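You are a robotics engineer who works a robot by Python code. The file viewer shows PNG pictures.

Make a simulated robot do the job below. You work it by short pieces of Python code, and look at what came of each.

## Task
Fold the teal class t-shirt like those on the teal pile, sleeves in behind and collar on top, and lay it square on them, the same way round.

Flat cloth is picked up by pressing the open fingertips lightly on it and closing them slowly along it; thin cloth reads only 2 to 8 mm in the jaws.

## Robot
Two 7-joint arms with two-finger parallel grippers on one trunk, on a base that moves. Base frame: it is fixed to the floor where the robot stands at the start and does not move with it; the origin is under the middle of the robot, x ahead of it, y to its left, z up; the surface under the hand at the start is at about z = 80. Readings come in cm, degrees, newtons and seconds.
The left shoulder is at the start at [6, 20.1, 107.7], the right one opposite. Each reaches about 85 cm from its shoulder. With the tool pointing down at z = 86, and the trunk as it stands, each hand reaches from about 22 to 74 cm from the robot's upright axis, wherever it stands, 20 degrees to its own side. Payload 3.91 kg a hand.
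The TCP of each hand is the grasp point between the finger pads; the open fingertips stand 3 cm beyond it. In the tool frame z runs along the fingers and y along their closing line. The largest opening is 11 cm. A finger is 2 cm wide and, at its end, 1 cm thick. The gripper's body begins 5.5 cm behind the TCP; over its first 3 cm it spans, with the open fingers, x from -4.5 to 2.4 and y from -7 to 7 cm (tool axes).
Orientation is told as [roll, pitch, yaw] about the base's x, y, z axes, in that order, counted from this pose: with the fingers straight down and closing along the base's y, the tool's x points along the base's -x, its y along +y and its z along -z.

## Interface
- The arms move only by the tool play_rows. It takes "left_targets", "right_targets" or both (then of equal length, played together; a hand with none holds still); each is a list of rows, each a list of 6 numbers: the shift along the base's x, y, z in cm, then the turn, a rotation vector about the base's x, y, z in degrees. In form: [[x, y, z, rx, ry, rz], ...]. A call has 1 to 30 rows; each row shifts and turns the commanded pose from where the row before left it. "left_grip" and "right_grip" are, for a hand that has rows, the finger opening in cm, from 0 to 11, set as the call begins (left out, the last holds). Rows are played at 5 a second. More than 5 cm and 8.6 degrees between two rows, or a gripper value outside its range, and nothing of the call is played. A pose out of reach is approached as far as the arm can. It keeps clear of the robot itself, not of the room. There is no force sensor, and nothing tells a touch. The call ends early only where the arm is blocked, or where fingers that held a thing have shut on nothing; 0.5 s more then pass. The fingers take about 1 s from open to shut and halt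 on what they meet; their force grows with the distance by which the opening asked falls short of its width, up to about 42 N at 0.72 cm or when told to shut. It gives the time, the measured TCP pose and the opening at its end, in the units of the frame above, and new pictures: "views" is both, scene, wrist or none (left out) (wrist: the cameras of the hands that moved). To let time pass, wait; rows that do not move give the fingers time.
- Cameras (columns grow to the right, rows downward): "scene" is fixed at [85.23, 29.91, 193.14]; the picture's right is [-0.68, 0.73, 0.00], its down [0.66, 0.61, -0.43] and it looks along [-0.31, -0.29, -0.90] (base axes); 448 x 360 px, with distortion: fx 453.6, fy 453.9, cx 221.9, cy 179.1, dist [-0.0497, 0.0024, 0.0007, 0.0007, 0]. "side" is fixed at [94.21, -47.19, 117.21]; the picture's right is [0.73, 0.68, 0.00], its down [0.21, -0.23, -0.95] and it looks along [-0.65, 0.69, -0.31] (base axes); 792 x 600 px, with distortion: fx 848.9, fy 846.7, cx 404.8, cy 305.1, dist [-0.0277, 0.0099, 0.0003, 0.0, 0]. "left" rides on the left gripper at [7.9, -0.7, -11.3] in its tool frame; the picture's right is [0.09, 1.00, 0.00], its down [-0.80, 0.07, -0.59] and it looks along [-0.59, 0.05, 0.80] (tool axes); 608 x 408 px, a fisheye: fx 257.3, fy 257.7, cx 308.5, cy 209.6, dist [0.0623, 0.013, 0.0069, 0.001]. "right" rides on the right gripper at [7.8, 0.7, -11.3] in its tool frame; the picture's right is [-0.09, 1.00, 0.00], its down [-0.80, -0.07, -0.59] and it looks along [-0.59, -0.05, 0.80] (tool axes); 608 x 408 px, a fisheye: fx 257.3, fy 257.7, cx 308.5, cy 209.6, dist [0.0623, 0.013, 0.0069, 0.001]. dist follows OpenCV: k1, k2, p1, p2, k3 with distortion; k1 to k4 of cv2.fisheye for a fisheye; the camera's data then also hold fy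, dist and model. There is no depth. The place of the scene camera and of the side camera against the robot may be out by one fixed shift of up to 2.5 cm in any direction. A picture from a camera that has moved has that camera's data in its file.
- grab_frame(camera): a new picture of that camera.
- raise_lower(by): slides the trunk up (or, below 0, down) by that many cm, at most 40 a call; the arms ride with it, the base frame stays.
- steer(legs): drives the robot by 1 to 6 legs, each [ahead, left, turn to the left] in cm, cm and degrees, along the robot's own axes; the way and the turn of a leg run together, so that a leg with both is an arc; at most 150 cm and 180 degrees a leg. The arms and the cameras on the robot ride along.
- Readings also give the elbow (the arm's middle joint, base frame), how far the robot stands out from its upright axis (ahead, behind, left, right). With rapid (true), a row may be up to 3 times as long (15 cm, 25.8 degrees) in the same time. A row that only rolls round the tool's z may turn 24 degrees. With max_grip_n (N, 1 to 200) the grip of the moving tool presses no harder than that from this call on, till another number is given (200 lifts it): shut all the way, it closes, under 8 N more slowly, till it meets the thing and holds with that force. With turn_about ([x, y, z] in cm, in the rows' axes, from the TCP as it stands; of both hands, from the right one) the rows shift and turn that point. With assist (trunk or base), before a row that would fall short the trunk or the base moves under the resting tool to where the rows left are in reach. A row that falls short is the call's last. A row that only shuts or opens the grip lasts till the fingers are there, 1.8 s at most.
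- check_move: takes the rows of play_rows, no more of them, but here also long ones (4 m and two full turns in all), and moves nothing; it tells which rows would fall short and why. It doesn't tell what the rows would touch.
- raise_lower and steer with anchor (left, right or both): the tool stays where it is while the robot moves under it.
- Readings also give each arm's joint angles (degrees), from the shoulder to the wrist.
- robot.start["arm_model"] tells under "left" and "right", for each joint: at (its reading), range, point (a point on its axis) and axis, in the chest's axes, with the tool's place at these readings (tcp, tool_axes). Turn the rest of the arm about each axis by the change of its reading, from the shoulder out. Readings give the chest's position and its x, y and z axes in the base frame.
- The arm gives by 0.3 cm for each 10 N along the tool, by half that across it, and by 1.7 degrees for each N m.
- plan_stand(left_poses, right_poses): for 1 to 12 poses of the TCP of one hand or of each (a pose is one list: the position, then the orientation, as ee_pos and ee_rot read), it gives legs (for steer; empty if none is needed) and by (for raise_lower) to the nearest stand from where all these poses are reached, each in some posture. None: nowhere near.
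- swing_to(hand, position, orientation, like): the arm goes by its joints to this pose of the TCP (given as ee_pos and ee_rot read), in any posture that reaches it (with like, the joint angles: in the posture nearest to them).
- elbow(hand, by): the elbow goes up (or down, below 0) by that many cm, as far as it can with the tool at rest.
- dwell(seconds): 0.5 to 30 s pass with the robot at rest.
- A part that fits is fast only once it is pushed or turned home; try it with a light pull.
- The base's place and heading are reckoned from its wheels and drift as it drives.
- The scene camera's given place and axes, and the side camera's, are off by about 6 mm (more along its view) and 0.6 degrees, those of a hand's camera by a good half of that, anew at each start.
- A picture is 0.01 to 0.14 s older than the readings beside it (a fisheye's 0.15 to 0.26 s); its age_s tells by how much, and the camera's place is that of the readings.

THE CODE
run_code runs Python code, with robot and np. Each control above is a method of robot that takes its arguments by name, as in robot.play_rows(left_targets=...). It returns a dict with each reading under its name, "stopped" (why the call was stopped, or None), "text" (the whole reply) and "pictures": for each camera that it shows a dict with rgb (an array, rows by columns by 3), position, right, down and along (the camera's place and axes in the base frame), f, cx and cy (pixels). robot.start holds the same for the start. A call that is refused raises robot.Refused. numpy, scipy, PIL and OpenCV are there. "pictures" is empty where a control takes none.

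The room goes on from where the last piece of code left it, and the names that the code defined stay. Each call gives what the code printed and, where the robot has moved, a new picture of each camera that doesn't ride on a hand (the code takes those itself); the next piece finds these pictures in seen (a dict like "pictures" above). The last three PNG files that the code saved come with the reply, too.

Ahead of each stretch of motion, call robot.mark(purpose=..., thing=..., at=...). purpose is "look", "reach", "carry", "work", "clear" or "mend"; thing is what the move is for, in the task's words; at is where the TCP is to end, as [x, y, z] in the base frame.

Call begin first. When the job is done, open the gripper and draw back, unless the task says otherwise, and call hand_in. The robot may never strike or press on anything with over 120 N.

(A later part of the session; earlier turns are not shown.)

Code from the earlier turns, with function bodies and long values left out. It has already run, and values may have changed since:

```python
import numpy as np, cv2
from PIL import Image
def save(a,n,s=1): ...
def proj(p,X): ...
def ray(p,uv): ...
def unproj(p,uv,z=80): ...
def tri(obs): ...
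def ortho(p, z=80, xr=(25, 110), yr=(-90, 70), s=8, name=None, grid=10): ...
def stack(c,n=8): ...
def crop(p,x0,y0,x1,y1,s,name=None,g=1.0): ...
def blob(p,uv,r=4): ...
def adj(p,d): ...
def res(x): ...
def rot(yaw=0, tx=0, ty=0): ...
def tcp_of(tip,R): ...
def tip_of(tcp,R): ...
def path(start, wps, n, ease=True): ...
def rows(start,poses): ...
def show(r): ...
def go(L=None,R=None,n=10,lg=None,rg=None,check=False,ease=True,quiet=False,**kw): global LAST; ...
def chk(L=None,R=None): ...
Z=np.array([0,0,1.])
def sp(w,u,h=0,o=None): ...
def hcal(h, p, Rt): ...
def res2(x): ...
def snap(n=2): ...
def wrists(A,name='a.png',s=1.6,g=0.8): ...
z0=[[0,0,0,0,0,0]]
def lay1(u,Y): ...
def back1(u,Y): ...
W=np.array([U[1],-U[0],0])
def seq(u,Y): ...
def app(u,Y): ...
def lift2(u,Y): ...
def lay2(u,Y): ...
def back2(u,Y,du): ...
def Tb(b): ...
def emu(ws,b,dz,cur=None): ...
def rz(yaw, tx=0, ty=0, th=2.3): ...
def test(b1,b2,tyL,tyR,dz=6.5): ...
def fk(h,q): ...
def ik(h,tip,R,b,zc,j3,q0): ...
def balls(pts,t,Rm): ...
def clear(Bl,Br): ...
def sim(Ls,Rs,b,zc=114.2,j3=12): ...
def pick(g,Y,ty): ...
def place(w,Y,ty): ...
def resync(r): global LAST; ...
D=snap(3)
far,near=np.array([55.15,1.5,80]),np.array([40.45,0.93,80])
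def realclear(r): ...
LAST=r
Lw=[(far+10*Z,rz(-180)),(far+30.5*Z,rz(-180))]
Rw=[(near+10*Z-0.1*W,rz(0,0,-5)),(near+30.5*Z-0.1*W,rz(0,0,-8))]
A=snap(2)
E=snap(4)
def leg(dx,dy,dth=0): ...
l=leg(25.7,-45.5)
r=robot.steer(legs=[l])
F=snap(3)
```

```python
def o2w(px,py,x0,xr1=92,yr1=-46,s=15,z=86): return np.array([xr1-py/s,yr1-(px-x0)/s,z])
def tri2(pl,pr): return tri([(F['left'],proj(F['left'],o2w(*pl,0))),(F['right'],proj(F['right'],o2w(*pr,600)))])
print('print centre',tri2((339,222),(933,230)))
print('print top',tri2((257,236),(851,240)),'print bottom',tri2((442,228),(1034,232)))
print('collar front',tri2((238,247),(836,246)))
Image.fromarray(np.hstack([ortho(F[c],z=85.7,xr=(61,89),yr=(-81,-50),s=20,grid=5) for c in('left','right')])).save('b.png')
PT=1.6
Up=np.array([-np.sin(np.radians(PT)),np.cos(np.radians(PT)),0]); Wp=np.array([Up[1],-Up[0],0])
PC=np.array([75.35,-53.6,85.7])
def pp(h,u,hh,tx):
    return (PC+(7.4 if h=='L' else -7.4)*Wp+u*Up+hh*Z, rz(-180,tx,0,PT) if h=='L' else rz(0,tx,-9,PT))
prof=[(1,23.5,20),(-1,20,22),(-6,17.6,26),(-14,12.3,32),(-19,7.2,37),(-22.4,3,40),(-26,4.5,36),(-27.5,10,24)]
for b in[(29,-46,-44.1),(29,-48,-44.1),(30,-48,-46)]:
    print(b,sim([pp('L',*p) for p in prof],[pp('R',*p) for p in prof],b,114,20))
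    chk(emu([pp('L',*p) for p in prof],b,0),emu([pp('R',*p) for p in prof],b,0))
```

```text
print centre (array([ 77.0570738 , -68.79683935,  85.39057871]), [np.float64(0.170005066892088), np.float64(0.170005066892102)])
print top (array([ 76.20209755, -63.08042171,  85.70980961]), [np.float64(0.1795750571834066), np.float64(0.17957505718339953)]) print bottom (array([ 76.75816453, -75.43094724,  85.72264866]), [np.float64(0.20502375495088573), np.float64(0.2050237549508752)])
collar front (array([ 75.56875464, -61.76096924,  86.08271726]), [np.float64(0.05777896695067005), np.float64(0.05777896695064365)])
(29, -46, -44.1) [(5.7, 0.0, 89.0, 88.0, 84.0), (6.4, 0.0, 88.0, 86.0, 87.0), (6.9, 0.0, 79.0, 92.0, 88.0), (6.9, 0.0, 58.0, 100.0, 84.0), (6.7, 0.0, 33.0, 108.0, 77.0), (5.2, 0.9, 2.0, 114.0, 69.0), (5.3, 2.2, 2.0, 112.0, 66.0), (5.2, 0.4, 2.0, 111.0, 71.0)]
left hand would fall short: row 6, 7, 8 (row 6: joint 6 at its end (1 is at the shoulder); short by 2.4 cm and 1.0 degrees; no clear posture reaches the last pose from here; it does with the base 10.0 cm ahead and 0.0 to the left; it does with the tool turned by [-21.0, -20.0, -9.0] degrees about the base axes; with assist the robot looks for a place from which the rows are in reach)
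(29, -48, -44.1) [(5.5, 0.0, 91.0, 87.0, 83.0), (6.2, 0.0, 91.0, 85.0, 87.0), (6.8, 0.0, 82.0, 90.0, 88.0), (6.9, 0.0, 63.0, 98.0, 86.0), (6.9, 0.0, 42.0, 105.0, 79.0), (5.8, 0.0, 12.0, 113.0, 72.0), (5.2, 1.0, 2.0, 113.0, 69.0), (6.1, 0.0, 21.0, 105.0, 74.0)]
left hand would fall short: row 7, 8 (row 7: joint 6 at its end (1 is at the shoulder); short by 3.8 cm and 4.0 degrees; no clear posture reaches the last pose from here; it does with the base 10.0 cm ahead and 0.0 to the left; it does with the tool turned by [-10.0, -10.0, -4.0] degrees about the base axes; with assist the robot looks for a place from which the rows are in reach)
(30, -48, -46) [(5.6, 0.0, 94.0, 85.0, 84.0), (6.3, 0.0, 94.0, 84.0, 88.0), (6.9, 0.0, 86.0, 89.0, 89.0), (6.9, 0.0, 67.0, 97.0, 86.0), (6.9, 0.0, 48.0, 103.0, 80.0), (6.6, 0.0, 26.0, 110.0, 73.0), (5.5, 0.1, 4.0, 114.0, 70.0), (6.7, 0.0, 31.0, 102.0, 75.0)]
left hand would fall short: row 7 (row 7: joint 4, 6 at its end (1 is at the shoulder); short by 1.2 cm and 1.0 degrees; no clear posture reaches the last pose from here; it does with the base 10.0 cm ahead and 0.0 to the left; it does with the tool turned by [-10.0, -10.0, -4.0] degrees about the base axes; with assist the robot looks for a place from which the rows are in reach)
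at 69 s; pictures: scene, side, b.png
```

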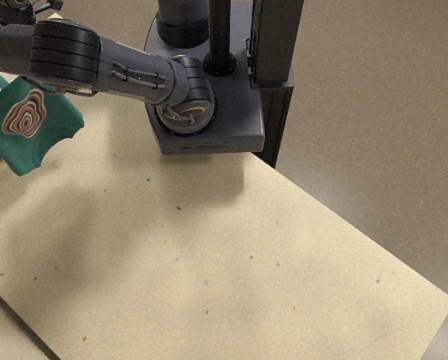

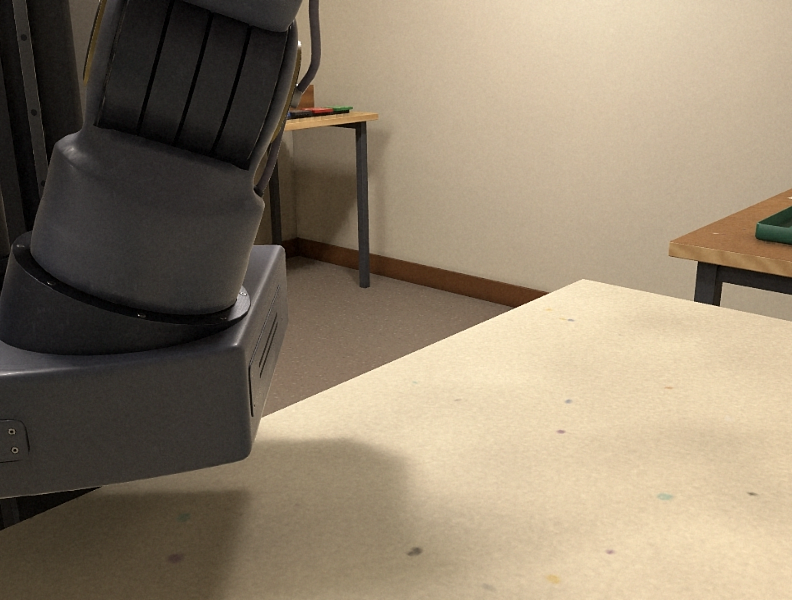

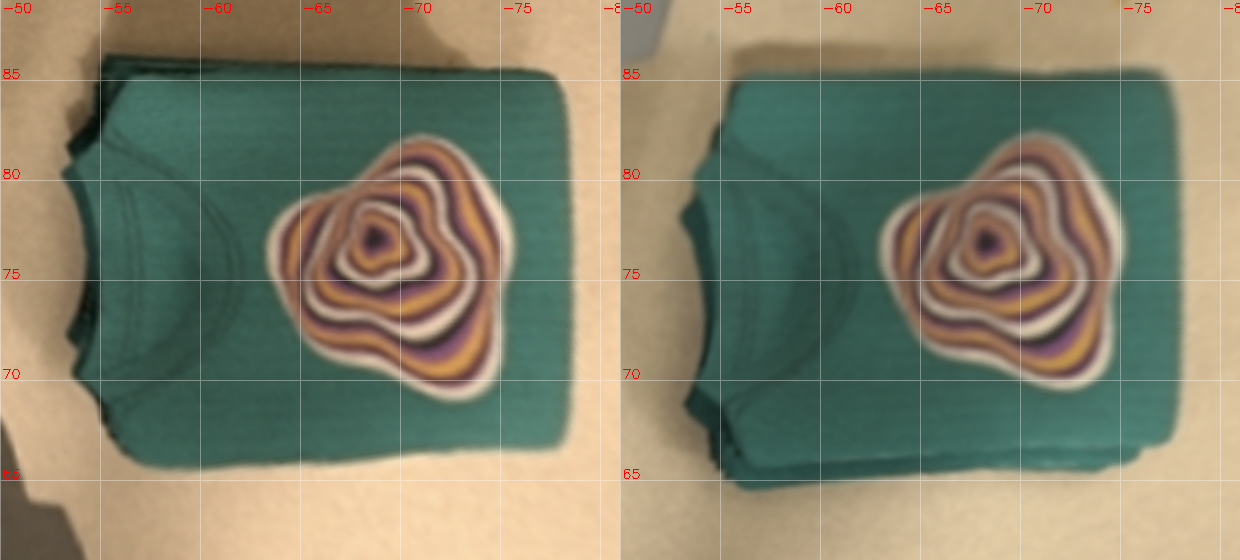

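```python
prof=[(1,23.5,20),(-1,20,22),(-6,17.6,25),(-14,12.3,29),(-19,7.2,33),(-22.4,3,36),(-26,4.5,32),(-27.5,10,22)]
b=(30,-50,-47)
print(b,sim([pp('L',*p) for p in prof],[pp('R',*p) for p in prof],b,114,20))
chk(emu([pp('L',*p) for p in prof],b,0),emu([pp('R',*p) for p in prof],b,0))
go(L=[pp('L',1.5,23.5,20)],R=[pp('R',1.5,23.5,20)],n=8,check=True)
r=go(L=[pp('L',1.5,23.5,20)],R=[pp('R',1.5,23.5,20)],n=8); print('clear',realclear(r))
c=LAST['robot x, y, heading']; l=leg(b[0]-c[0],b[1]-c[1],b[2]-c[2]); print(l)
r=robot.steer(legs=[l],anchor='both'); show(r); resync(r); print('clear',realclear(r),r['left_elbow'],r['right_elbow'])
G=snap(3)
Image.fromarray(np.vstack([crop(G[c],0,0,608,300,1.9,g=0.7) for c in('left','right')])).save('a.png')
Image.fromarray(np.hstack([ortho(G[c],z=85.7,xr=(61,89),yr=(-81,-50),s=20,grid=5) for c in('left','right')])).save('b.png')
```

```text
(30, -50, -47) [(5.2, 0.0, 97.0, 84.0, 83.0), (6.1, 0.0, 97.0, 82.0, 87.0), (6.9, 0.0, 90.0, 86.0, 89.0), (6.9, 0.0, 75.0, 91.0, 87.0), (6.9, 0.0, 60.0, 96.0, 82.0), (6.9, 0.0, 44.0, 101.0, 76.0), (6.9, 0.0, 36.0, 102.0, 74.0), (6.9, 0.0, 45.0, 95.0, 77.0)]
every row is in reach
every row is in reach
left tcp [82.75, -52.88, 112.01] cmd [ 82.73 -52.92 112.02] rot [-19.9, 0.0, -178.5] w 0.66 q [-4.9, 55.5, 19.4, 45.9, -43.2, 105.6, -114.3]
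right tcp [67.44, -53.28, 112.0] cmd [ 67.47 -53.33 111.98] rot [20.5, -8.7, -1.4] w 0.7 q [-22.4, 44.0, 11.9, 76.0, -3.9, 66.7, -9.9]
t 71.2 stopped None chest [28.53, -25.59, 114.0] base [28.1, -25.92, -44.1]
clear 6.6
[18.520337497189182, -15.506563094064663, -2.8999999999999986]
left tcp [82.61, -52.43, 111.95] cmd [ 82.73 -52.92 112.02] rot [-20.0, 0.0, -178.5] w 0.66 q [20.7, 16.0, 16.7, 98.1, -38.3, 83.7, -122.7]
right tcp [67.4, -52.87, 111.95] cmd [ 67.47 -53.33 111.98] rot [20.4, -8.4, -1.7] w 0.7 q [-49.6, 47.4, 14.3, 83.7, -3.5, 54.0, 16.6]
t 76.8 stopped None chest [30.25, -49.2, 114.0] base [30.46, -49.63, -46.8]
clear 5.1 [65.2, -36.5, 143.4] [37.7, -72.3, 142.0]
at 77 s; pictures: scene, side, a.png, b.png
```

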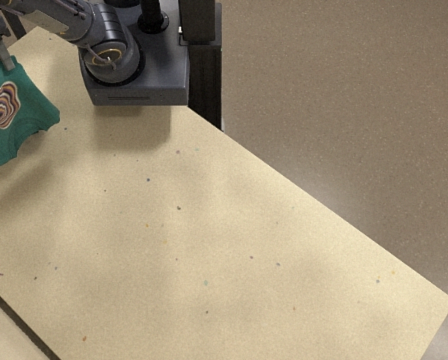

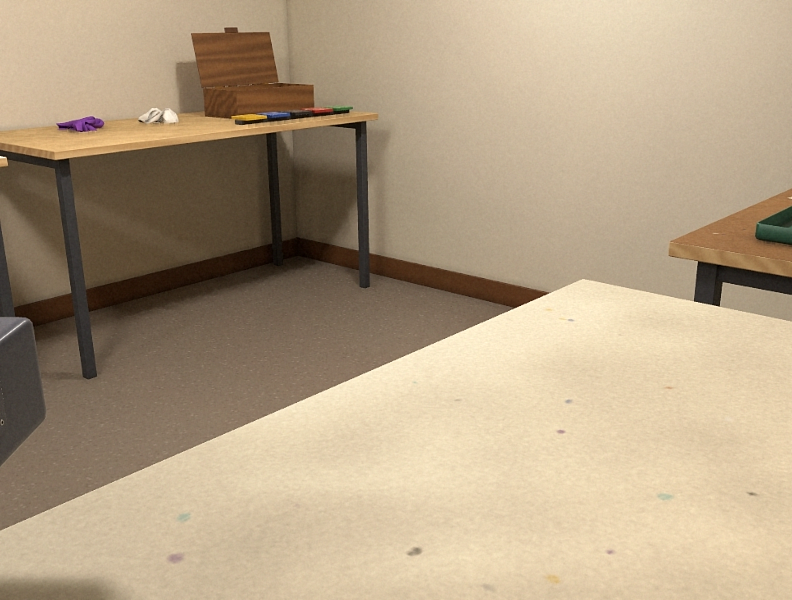

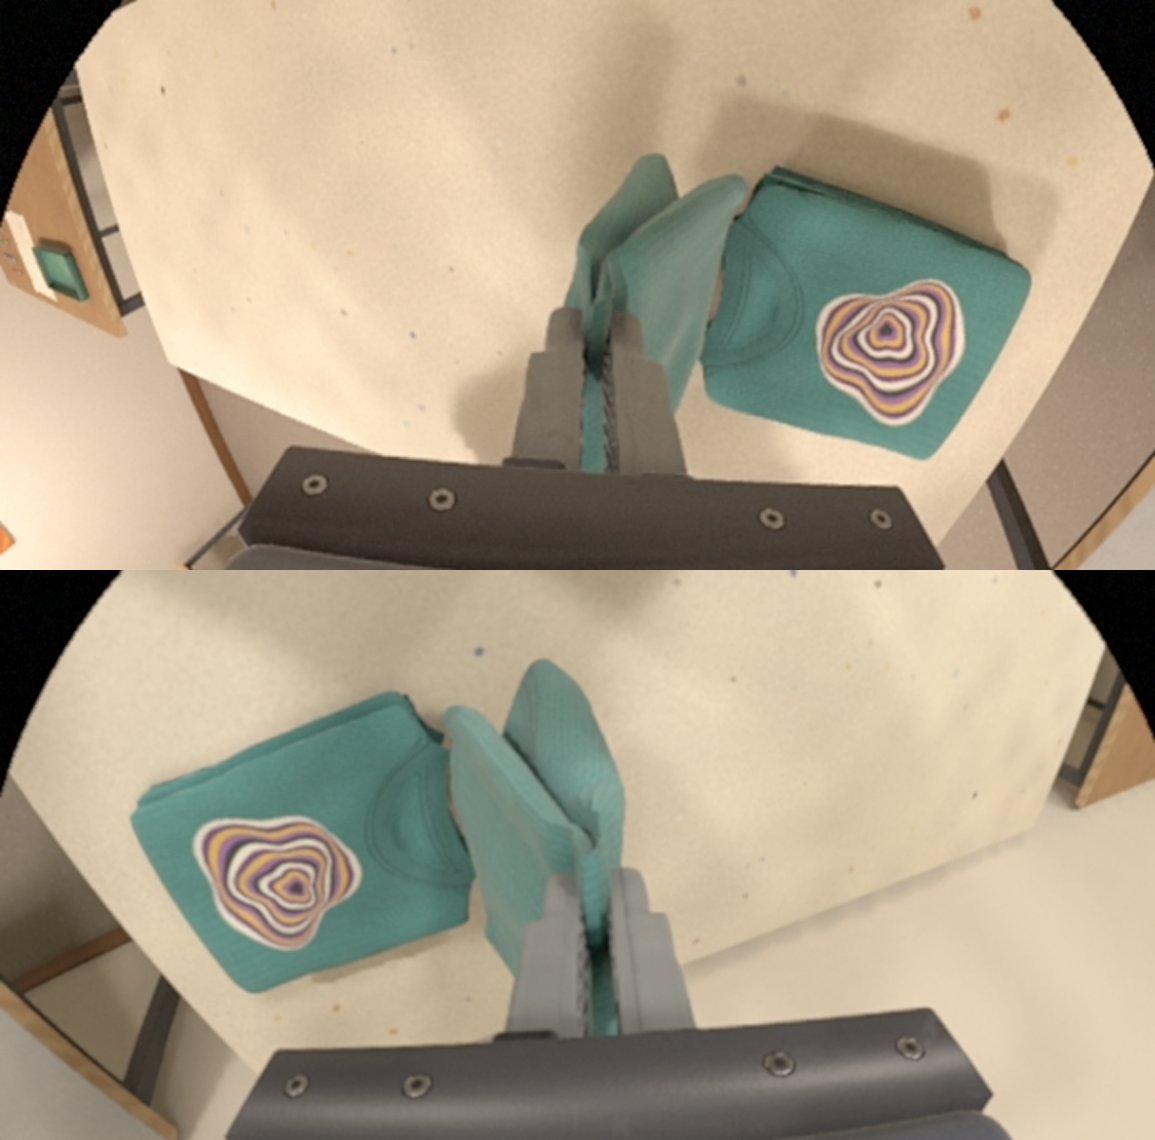

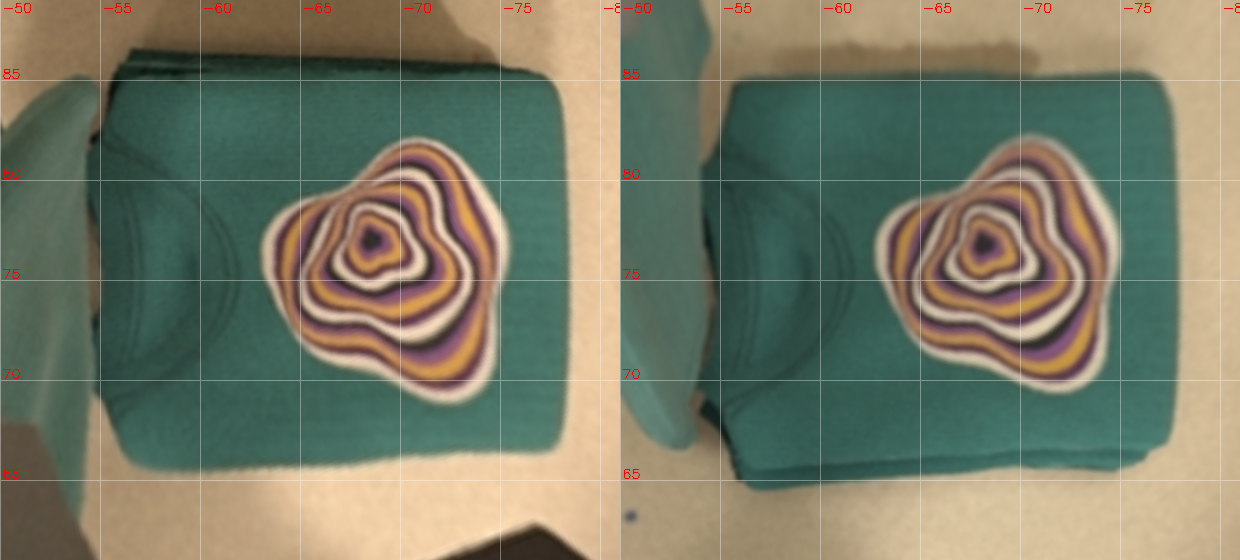

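```python
PC=np.array([75.35,-53.45,85.7])
p1=[(0.9,21.0,21),(-1.4,19.5,22),(-5,18.5,24),(-9,16.8,26),(-12.5,14.5,28)]
go(L=[pp('L',*p) for p in p1],R=[pp('R',*p) for p in p1],n=13,check=True)
r=go(L=[pp('L',*p) for p in p1],R=[pp('R',*p) for p in p1],n=13); print('clear',realclear(r))
H=snap(2); wrists(H,g=0.65)
crop(H['scene'],0,50,100,190,7,'b.png',g=0.65)
```

```text
every row is in reach
left tcp [83.08, -67.16, 102.84] cmd [ 83.14 -67.15 102.85] rot [-27.9, 0.0, -178.2] w 0.65 q [6.2, 46.4, 14.9, 77.4, -43.7, 90.0, -107.1]
right tcp [67.78, -67.55, 102.82] cmd [ 67.87 -67.56 102.82] rot [28.2, -7.9, -2.5] w 0.7 q [-24.2, 52.8, 17.3, 88.1, -1.2, 48.6, -7.3]
t 80.5 stopped None chest [30.27, -49.32, 114.0] base [30.46, -49.62, -46.8]
clear 6.9
at 81 s; pictures: scene, side, a.png, b.png
```

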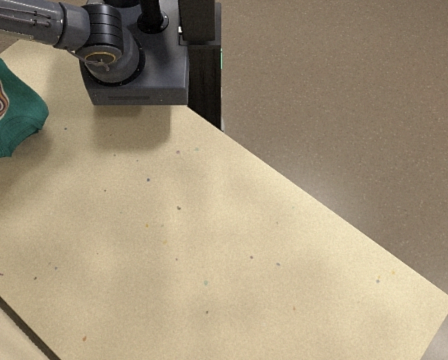

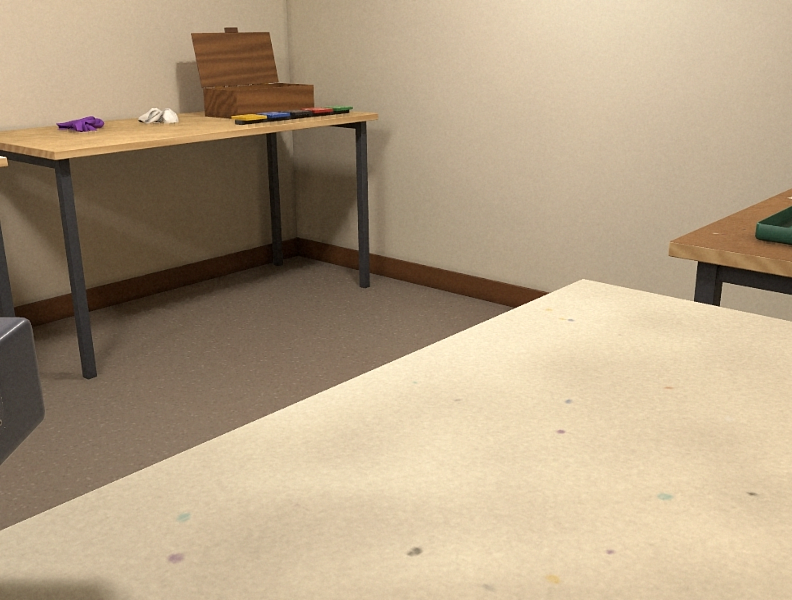

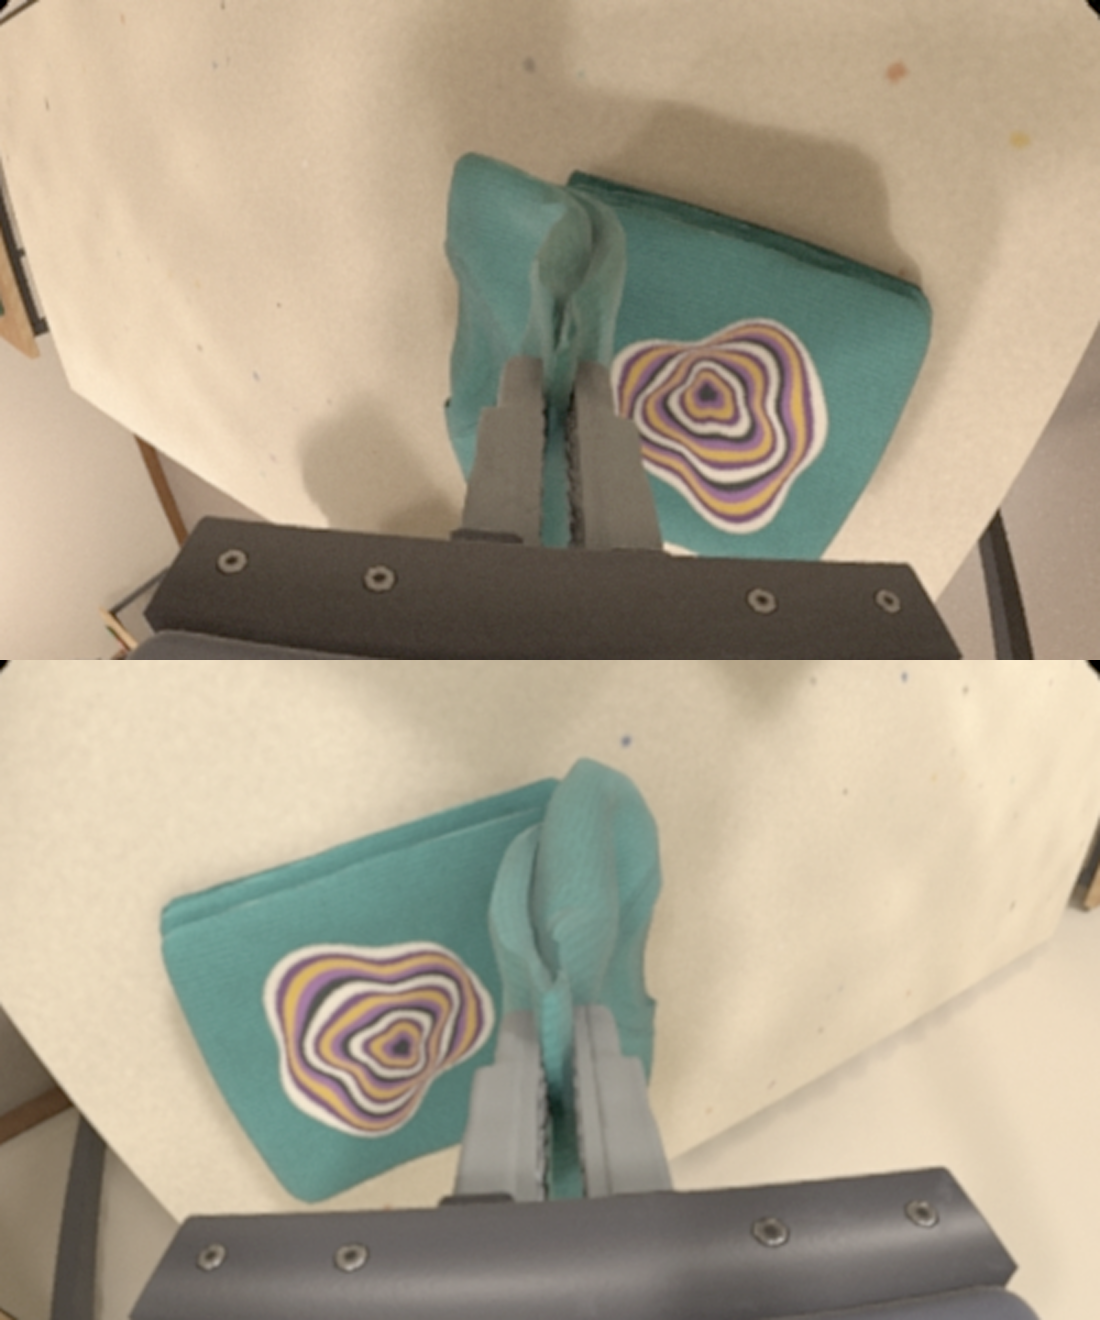

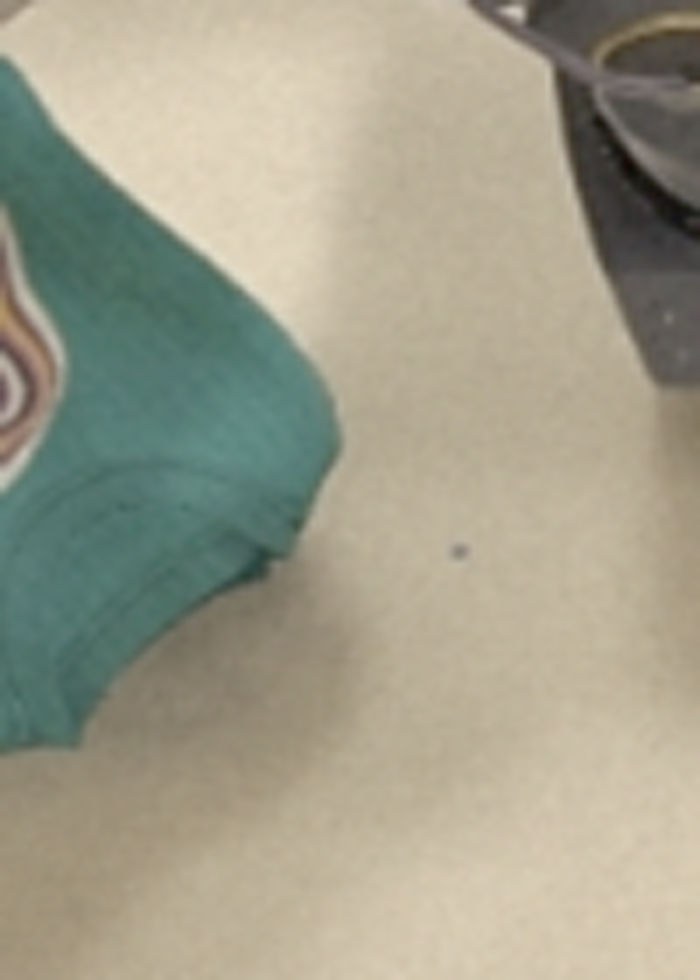

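```python
p2=[(-15.6,11.8,30),(-18.5,8.6,33),(-21,5.0,35),(-22.3,2.6,36)]
go(L=[pp('L',*p) for p in p2],R=[pp('R',*p) for p in p2],n=11,check=True)
r=go(L=[pp('L',*p) for p in p2],R=[pp('R',*p) for p in p2],n=11); print('clear',realclear(r))
H=snap(3); wrists(H,g=0.65)
Image.fromarray(np.hstack([ortho(H['scene'],z=88,xr=(61,89),yr=(-81,-48),s=18,grid=5),ortho(E['scene'],z=85.7,xr=(61,89),yr=(-81,-48),s=18,grid=5)])).save('b.png')
Image.fromarray(np.hstack([crop(p,0,50,80,180,7,g=0.65) for p in(H['scene'],E['scene'])])).save('c.png')
```

```text
every row is in reach
left tcp [83.33, -77.31, 90.77] cmd [ 83.42 -77.3   90.73] rot [-35.9, -0.2, -178.5] w 0.65 q [-1.6, 78.4, 10.6, 42.5, -46.3, 98.8, -109.5]
right tcp [68.04, -77.74, 90.66] cmd [ 68.16 -77.7   90.7 ] rot [36.5, -7.2, -3.6] w 0.7 q [-6.3, 69.7, 18.2, 76.1, -1.1, 51.5, -26.2]
t 83.7 stopped None chest [30.27, -49.4, 114.0] base [30.46, -49.62, -46.8]
clear 6.9
at 84 s; pictures: scene, side, a.png, b.png, c.png
```

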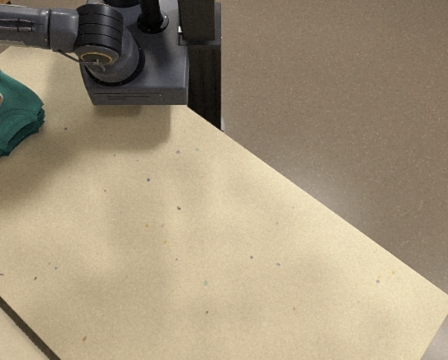

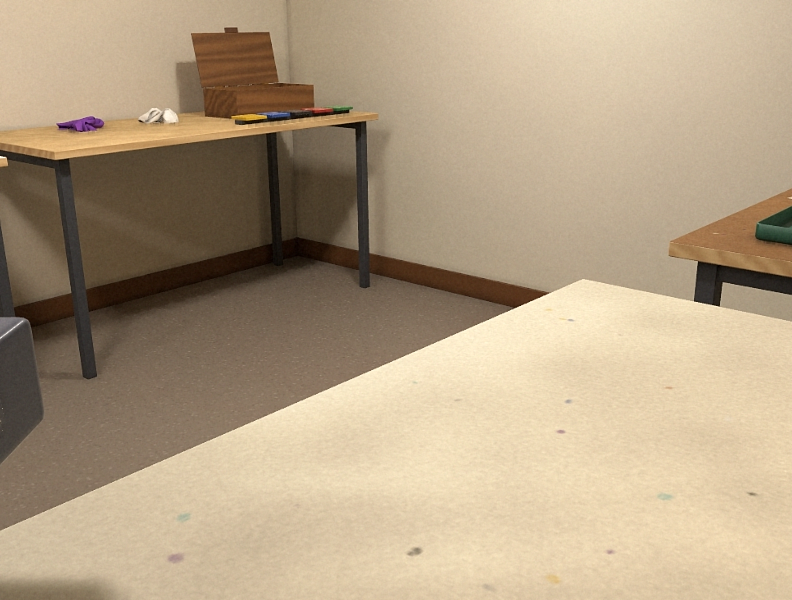

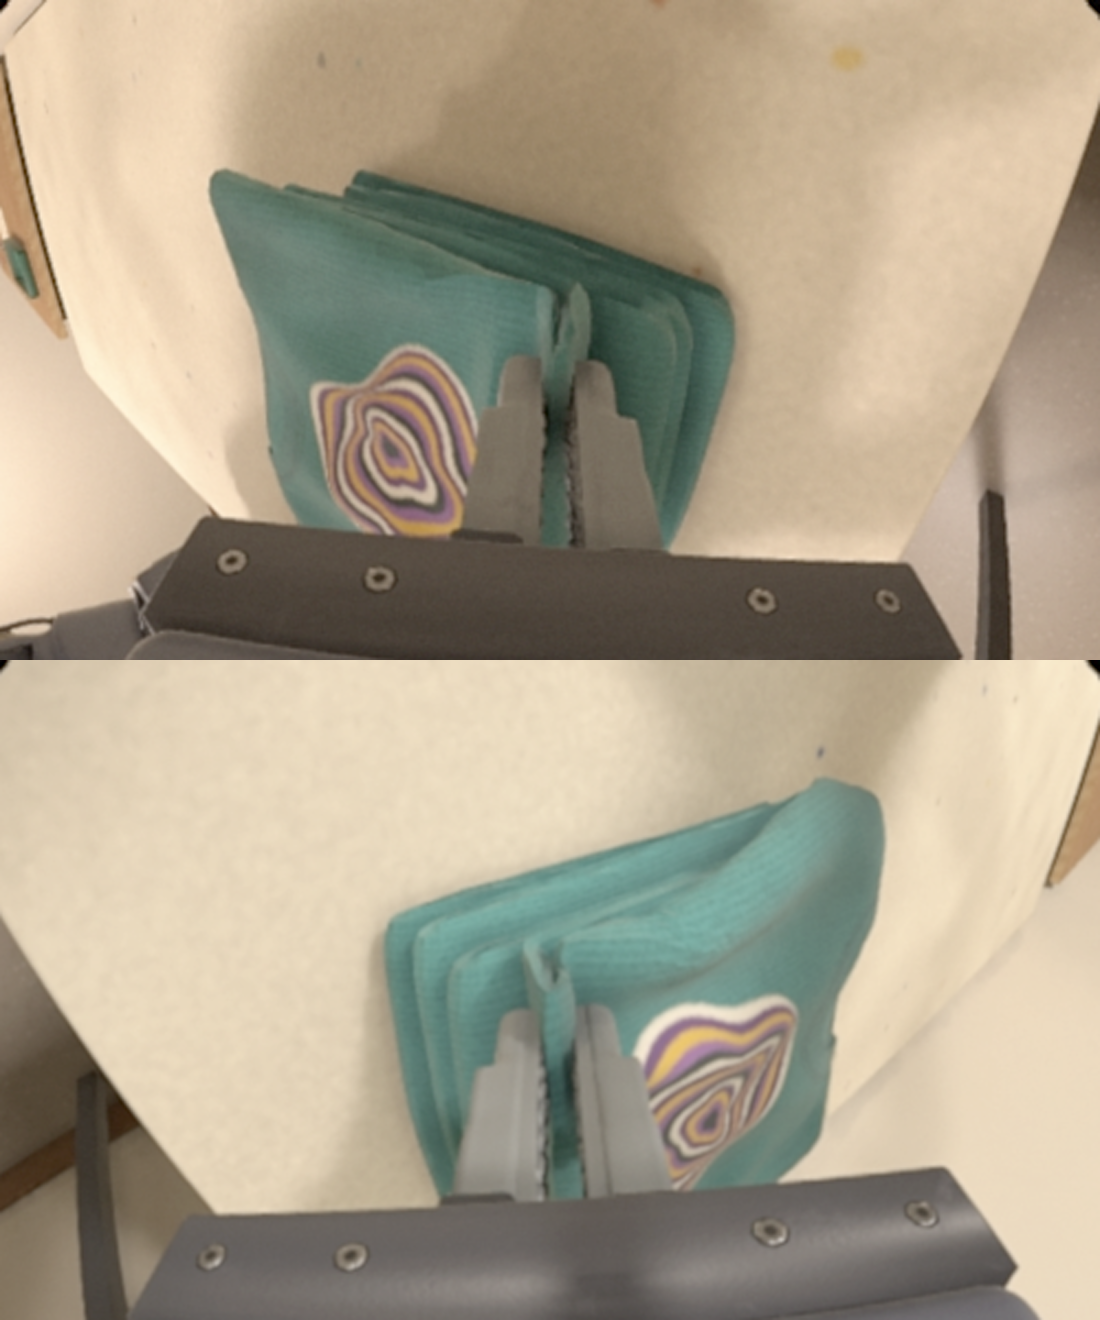

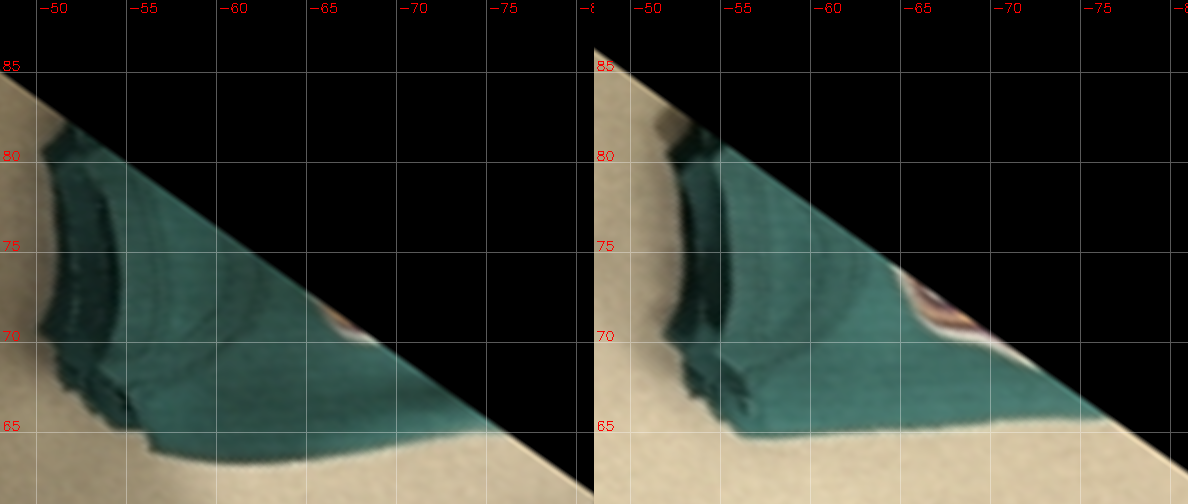

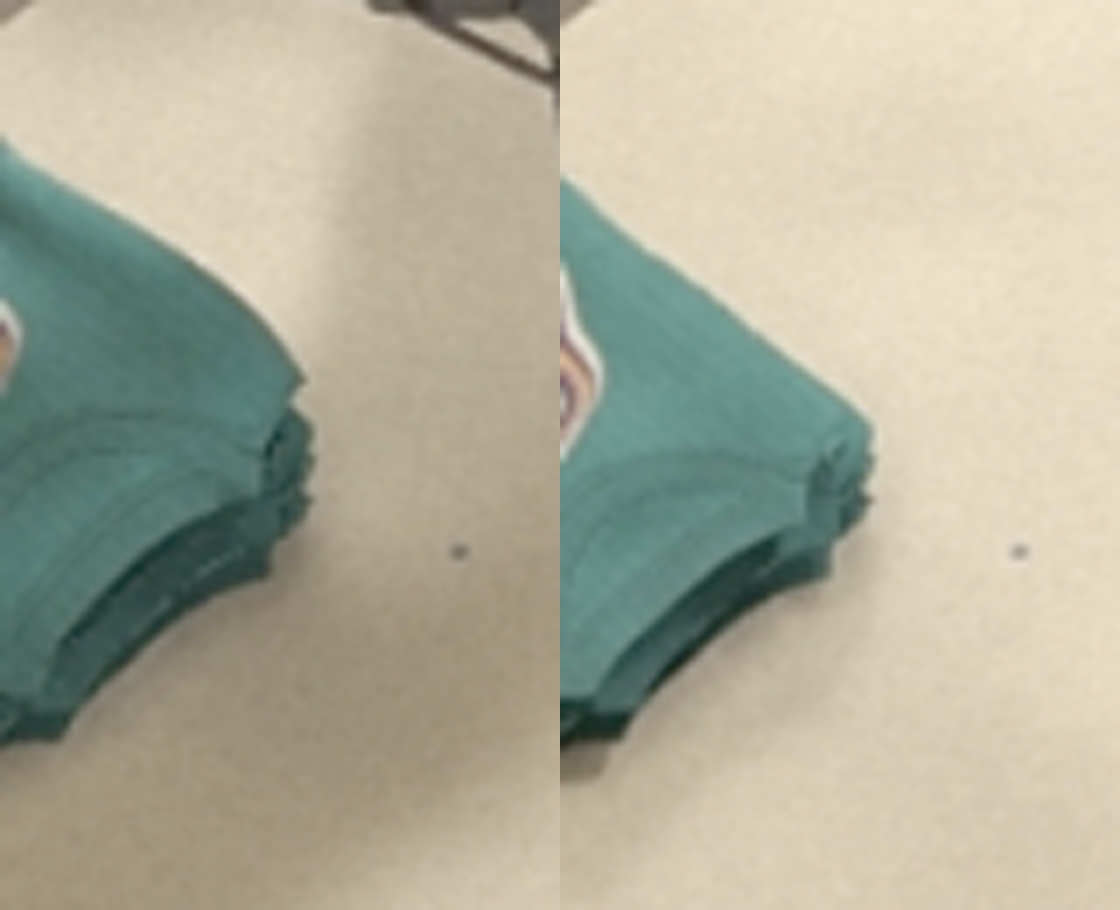

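```python
def wl(x,y): return (x/2.2+60-.3,y/2.2-.3)
def wr(x,y): return (x/2.2+60-.3,(y-660)/2.2-.3)
print('print centre',tri([(H['left'],wl(389,450)),(H['right'],wr(710,1122))]))
print('print top',tri([(H['left'],wl(326,455)),(H['right'],wr(770,1100))]))
print('near shoulder',tri([(H['scene'],(303/7-.4,50+380/7-.4)),(H['right'],wr(822,778))]))
Image.fromarray(np.vstack([np.hstack([ortho(H[c],z=z,xr=(60,90),yr=(-84,-48),s=16,grid=5) for c in('left','right')]) for z in(88,90)])).save('b.png')
crop(H['right'],215,40,480,250,4.5,'a.png',g=0.75)
crop(H['left'],140,60,405,260,4.5,'c.png',g=0.65)
```

```text
print centre (array([ 76.86747573, -68.00124398,  88.41776841]), [np.float64(0.05717159371169867), np.float64(0.057171593711694925)])
print top (array([ 76.07971367, -65.47709802,  89.85789213]), [np.float64(0.18147255500684029), np.float64(0.18147255500682008)])
near shoulder (array([ 63.69521962, -58.58360764,  85.40263768]), [np.float64(0.1781759812514102), np.float64(0.17817598125142223)])
at 84 s; pictures: b.png, a.png, c.png
```

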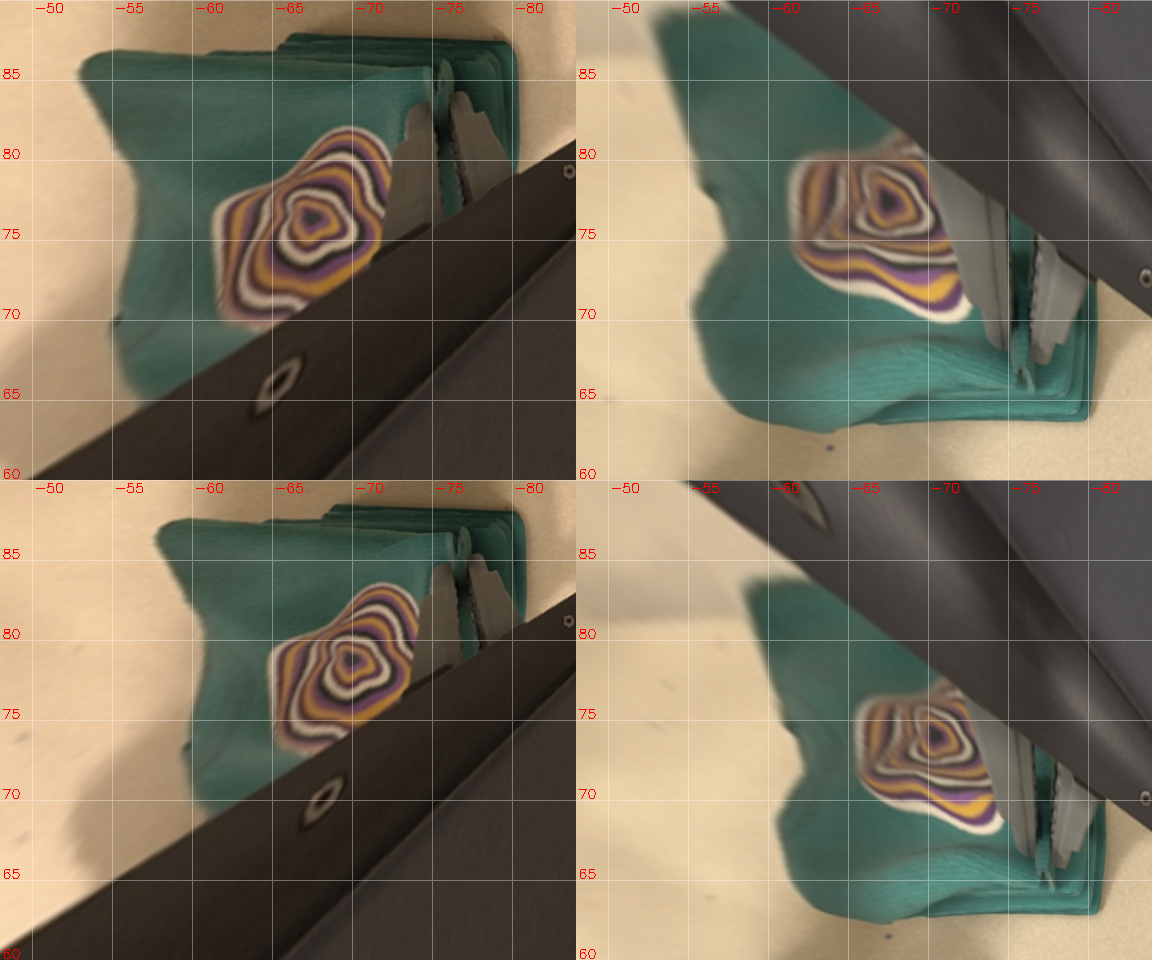

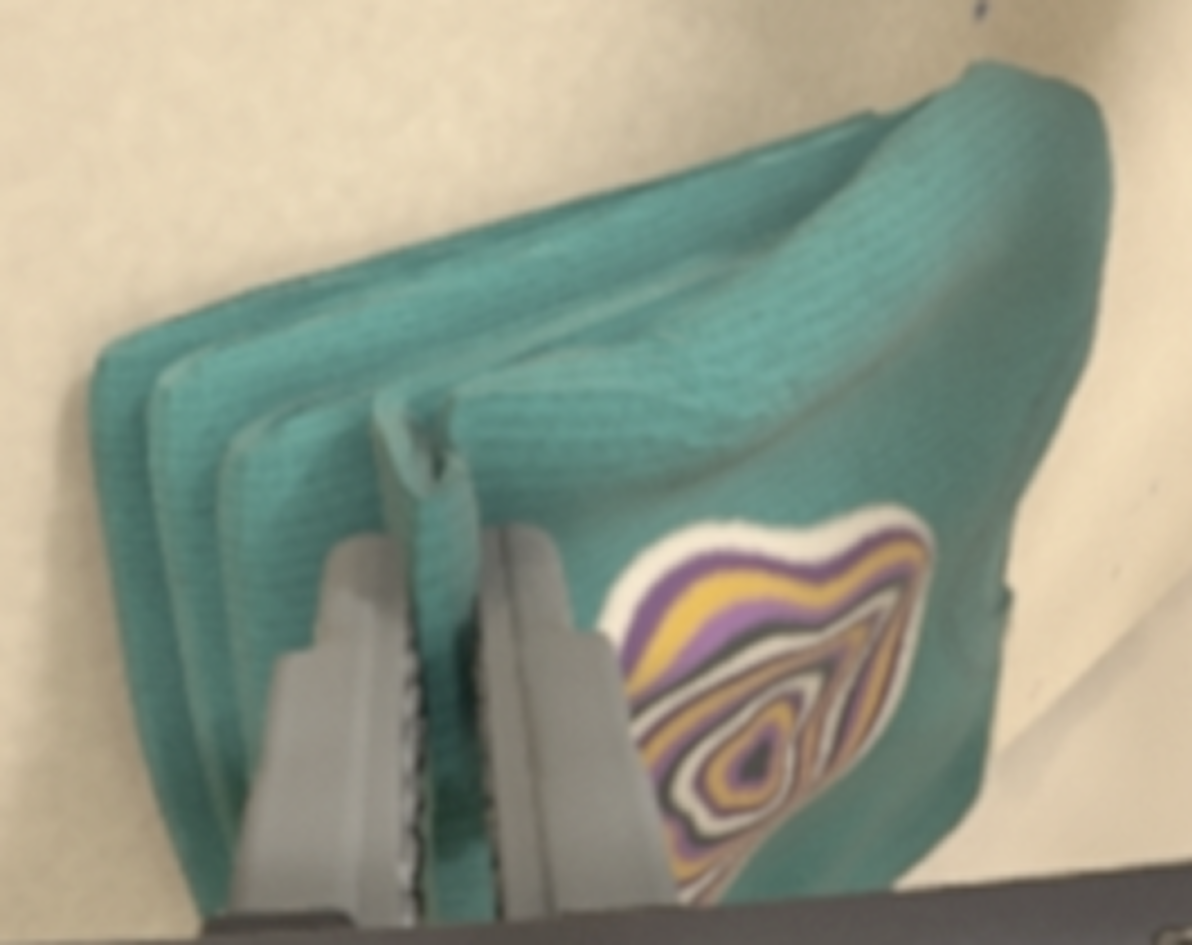

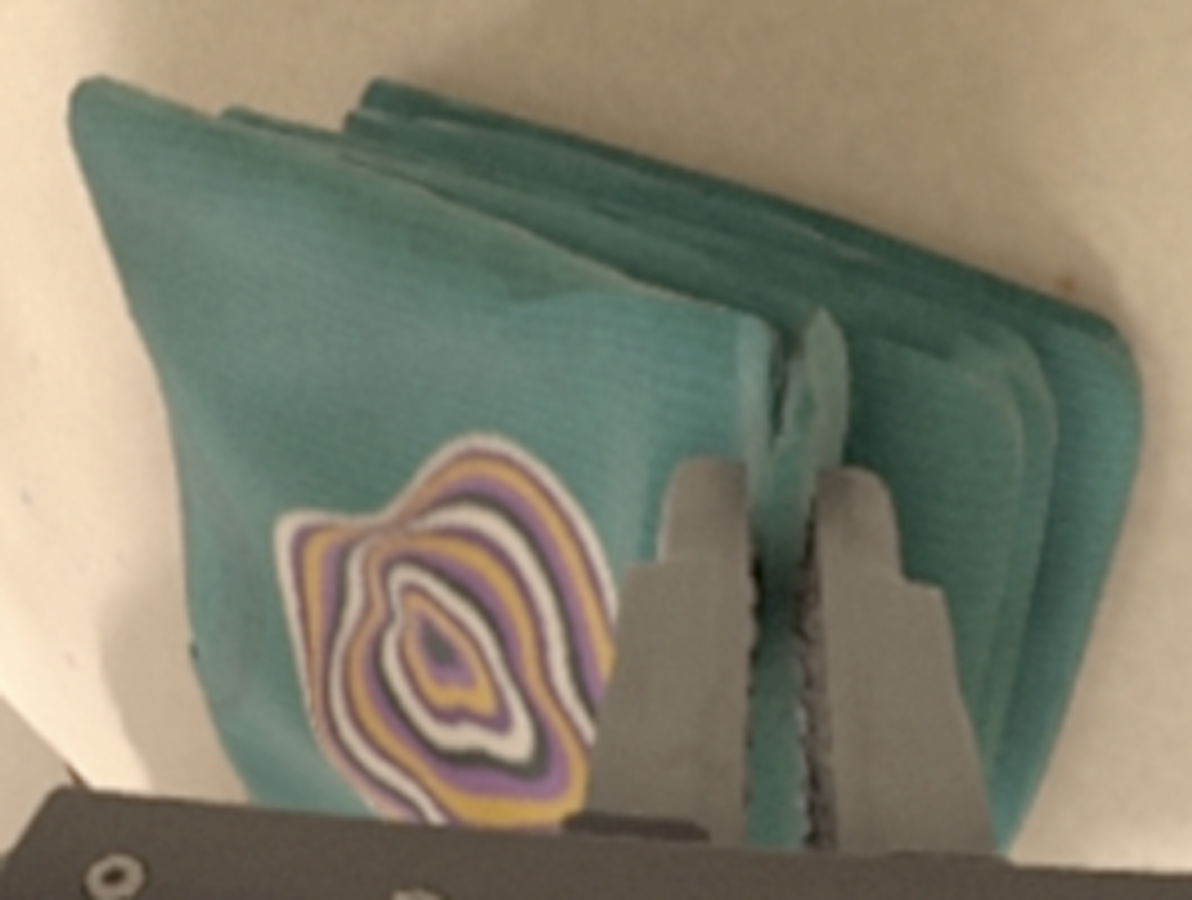

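```python
robot.mark(purpose='clear',thing='folded teal t-shirt on the teal pile',at=list(map(float,tcp_of(*pp('L',-24,20,8)))))
r=robot.play_rows(left_targets=z0,right_targets=z0,left_grip=2.8,right_grip=2.8); LAST=r
p3=[(-25,3.3,34),(-27.2,5.6,29),(-27.5,11,20),(-24,20,8)]
go(L=[pp('L',*p) for p in p3],R=[pp('R',*p) for p in p3],n=12,check=True)
r=go(L=[pp('L',*p) for p in p3],R=[pp('R',*p) for p in p3],n=12); print('clear',realclear(r))
K=snap(4)
Image.fromarray(np.vstack([crop(K[c],90,30,450,280,3,g=0.7) for c in('left','right')])).save('a.png')
Image.fromarray(np.hstack([ortho(K[c],z=88.5,xr=(60,90),yr=(-83,-49),s=18,grid=5) for c in('left','right')])).save('b.png')
Image.fromarray(np.hstack([crop(p,0,50,80,180,7,g=0.65) for p in(K['scene'],E['scene'])])).save('c.png')
```

```text
every row is in reach
left tcp [83.35, -77.69, 108.65] cmd [ 83.43 -77.65 108.67] rot [-8.0, -0.1, -178.6] w 2.85 q [3.3, 47.3, 22.2, 63.7, -39.1, 86.4, -108.7]
right tcp [68.18, -78.13, 108.61] cmd [ 68.17 -78.07 108.63] rot [8.0, -8.8, 0.2] w 2.79 q [-29.3, 45.4, 7.6, 80.5, -14.1, 59.6, -5.4]
t 87.4 stopped None chest [30.25, -49.33, 114.07] base [30.45, -49.62, -46.8]
clear 6.8
at 87 s; pictures: scene, side, a.png, b.png, c.png
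```

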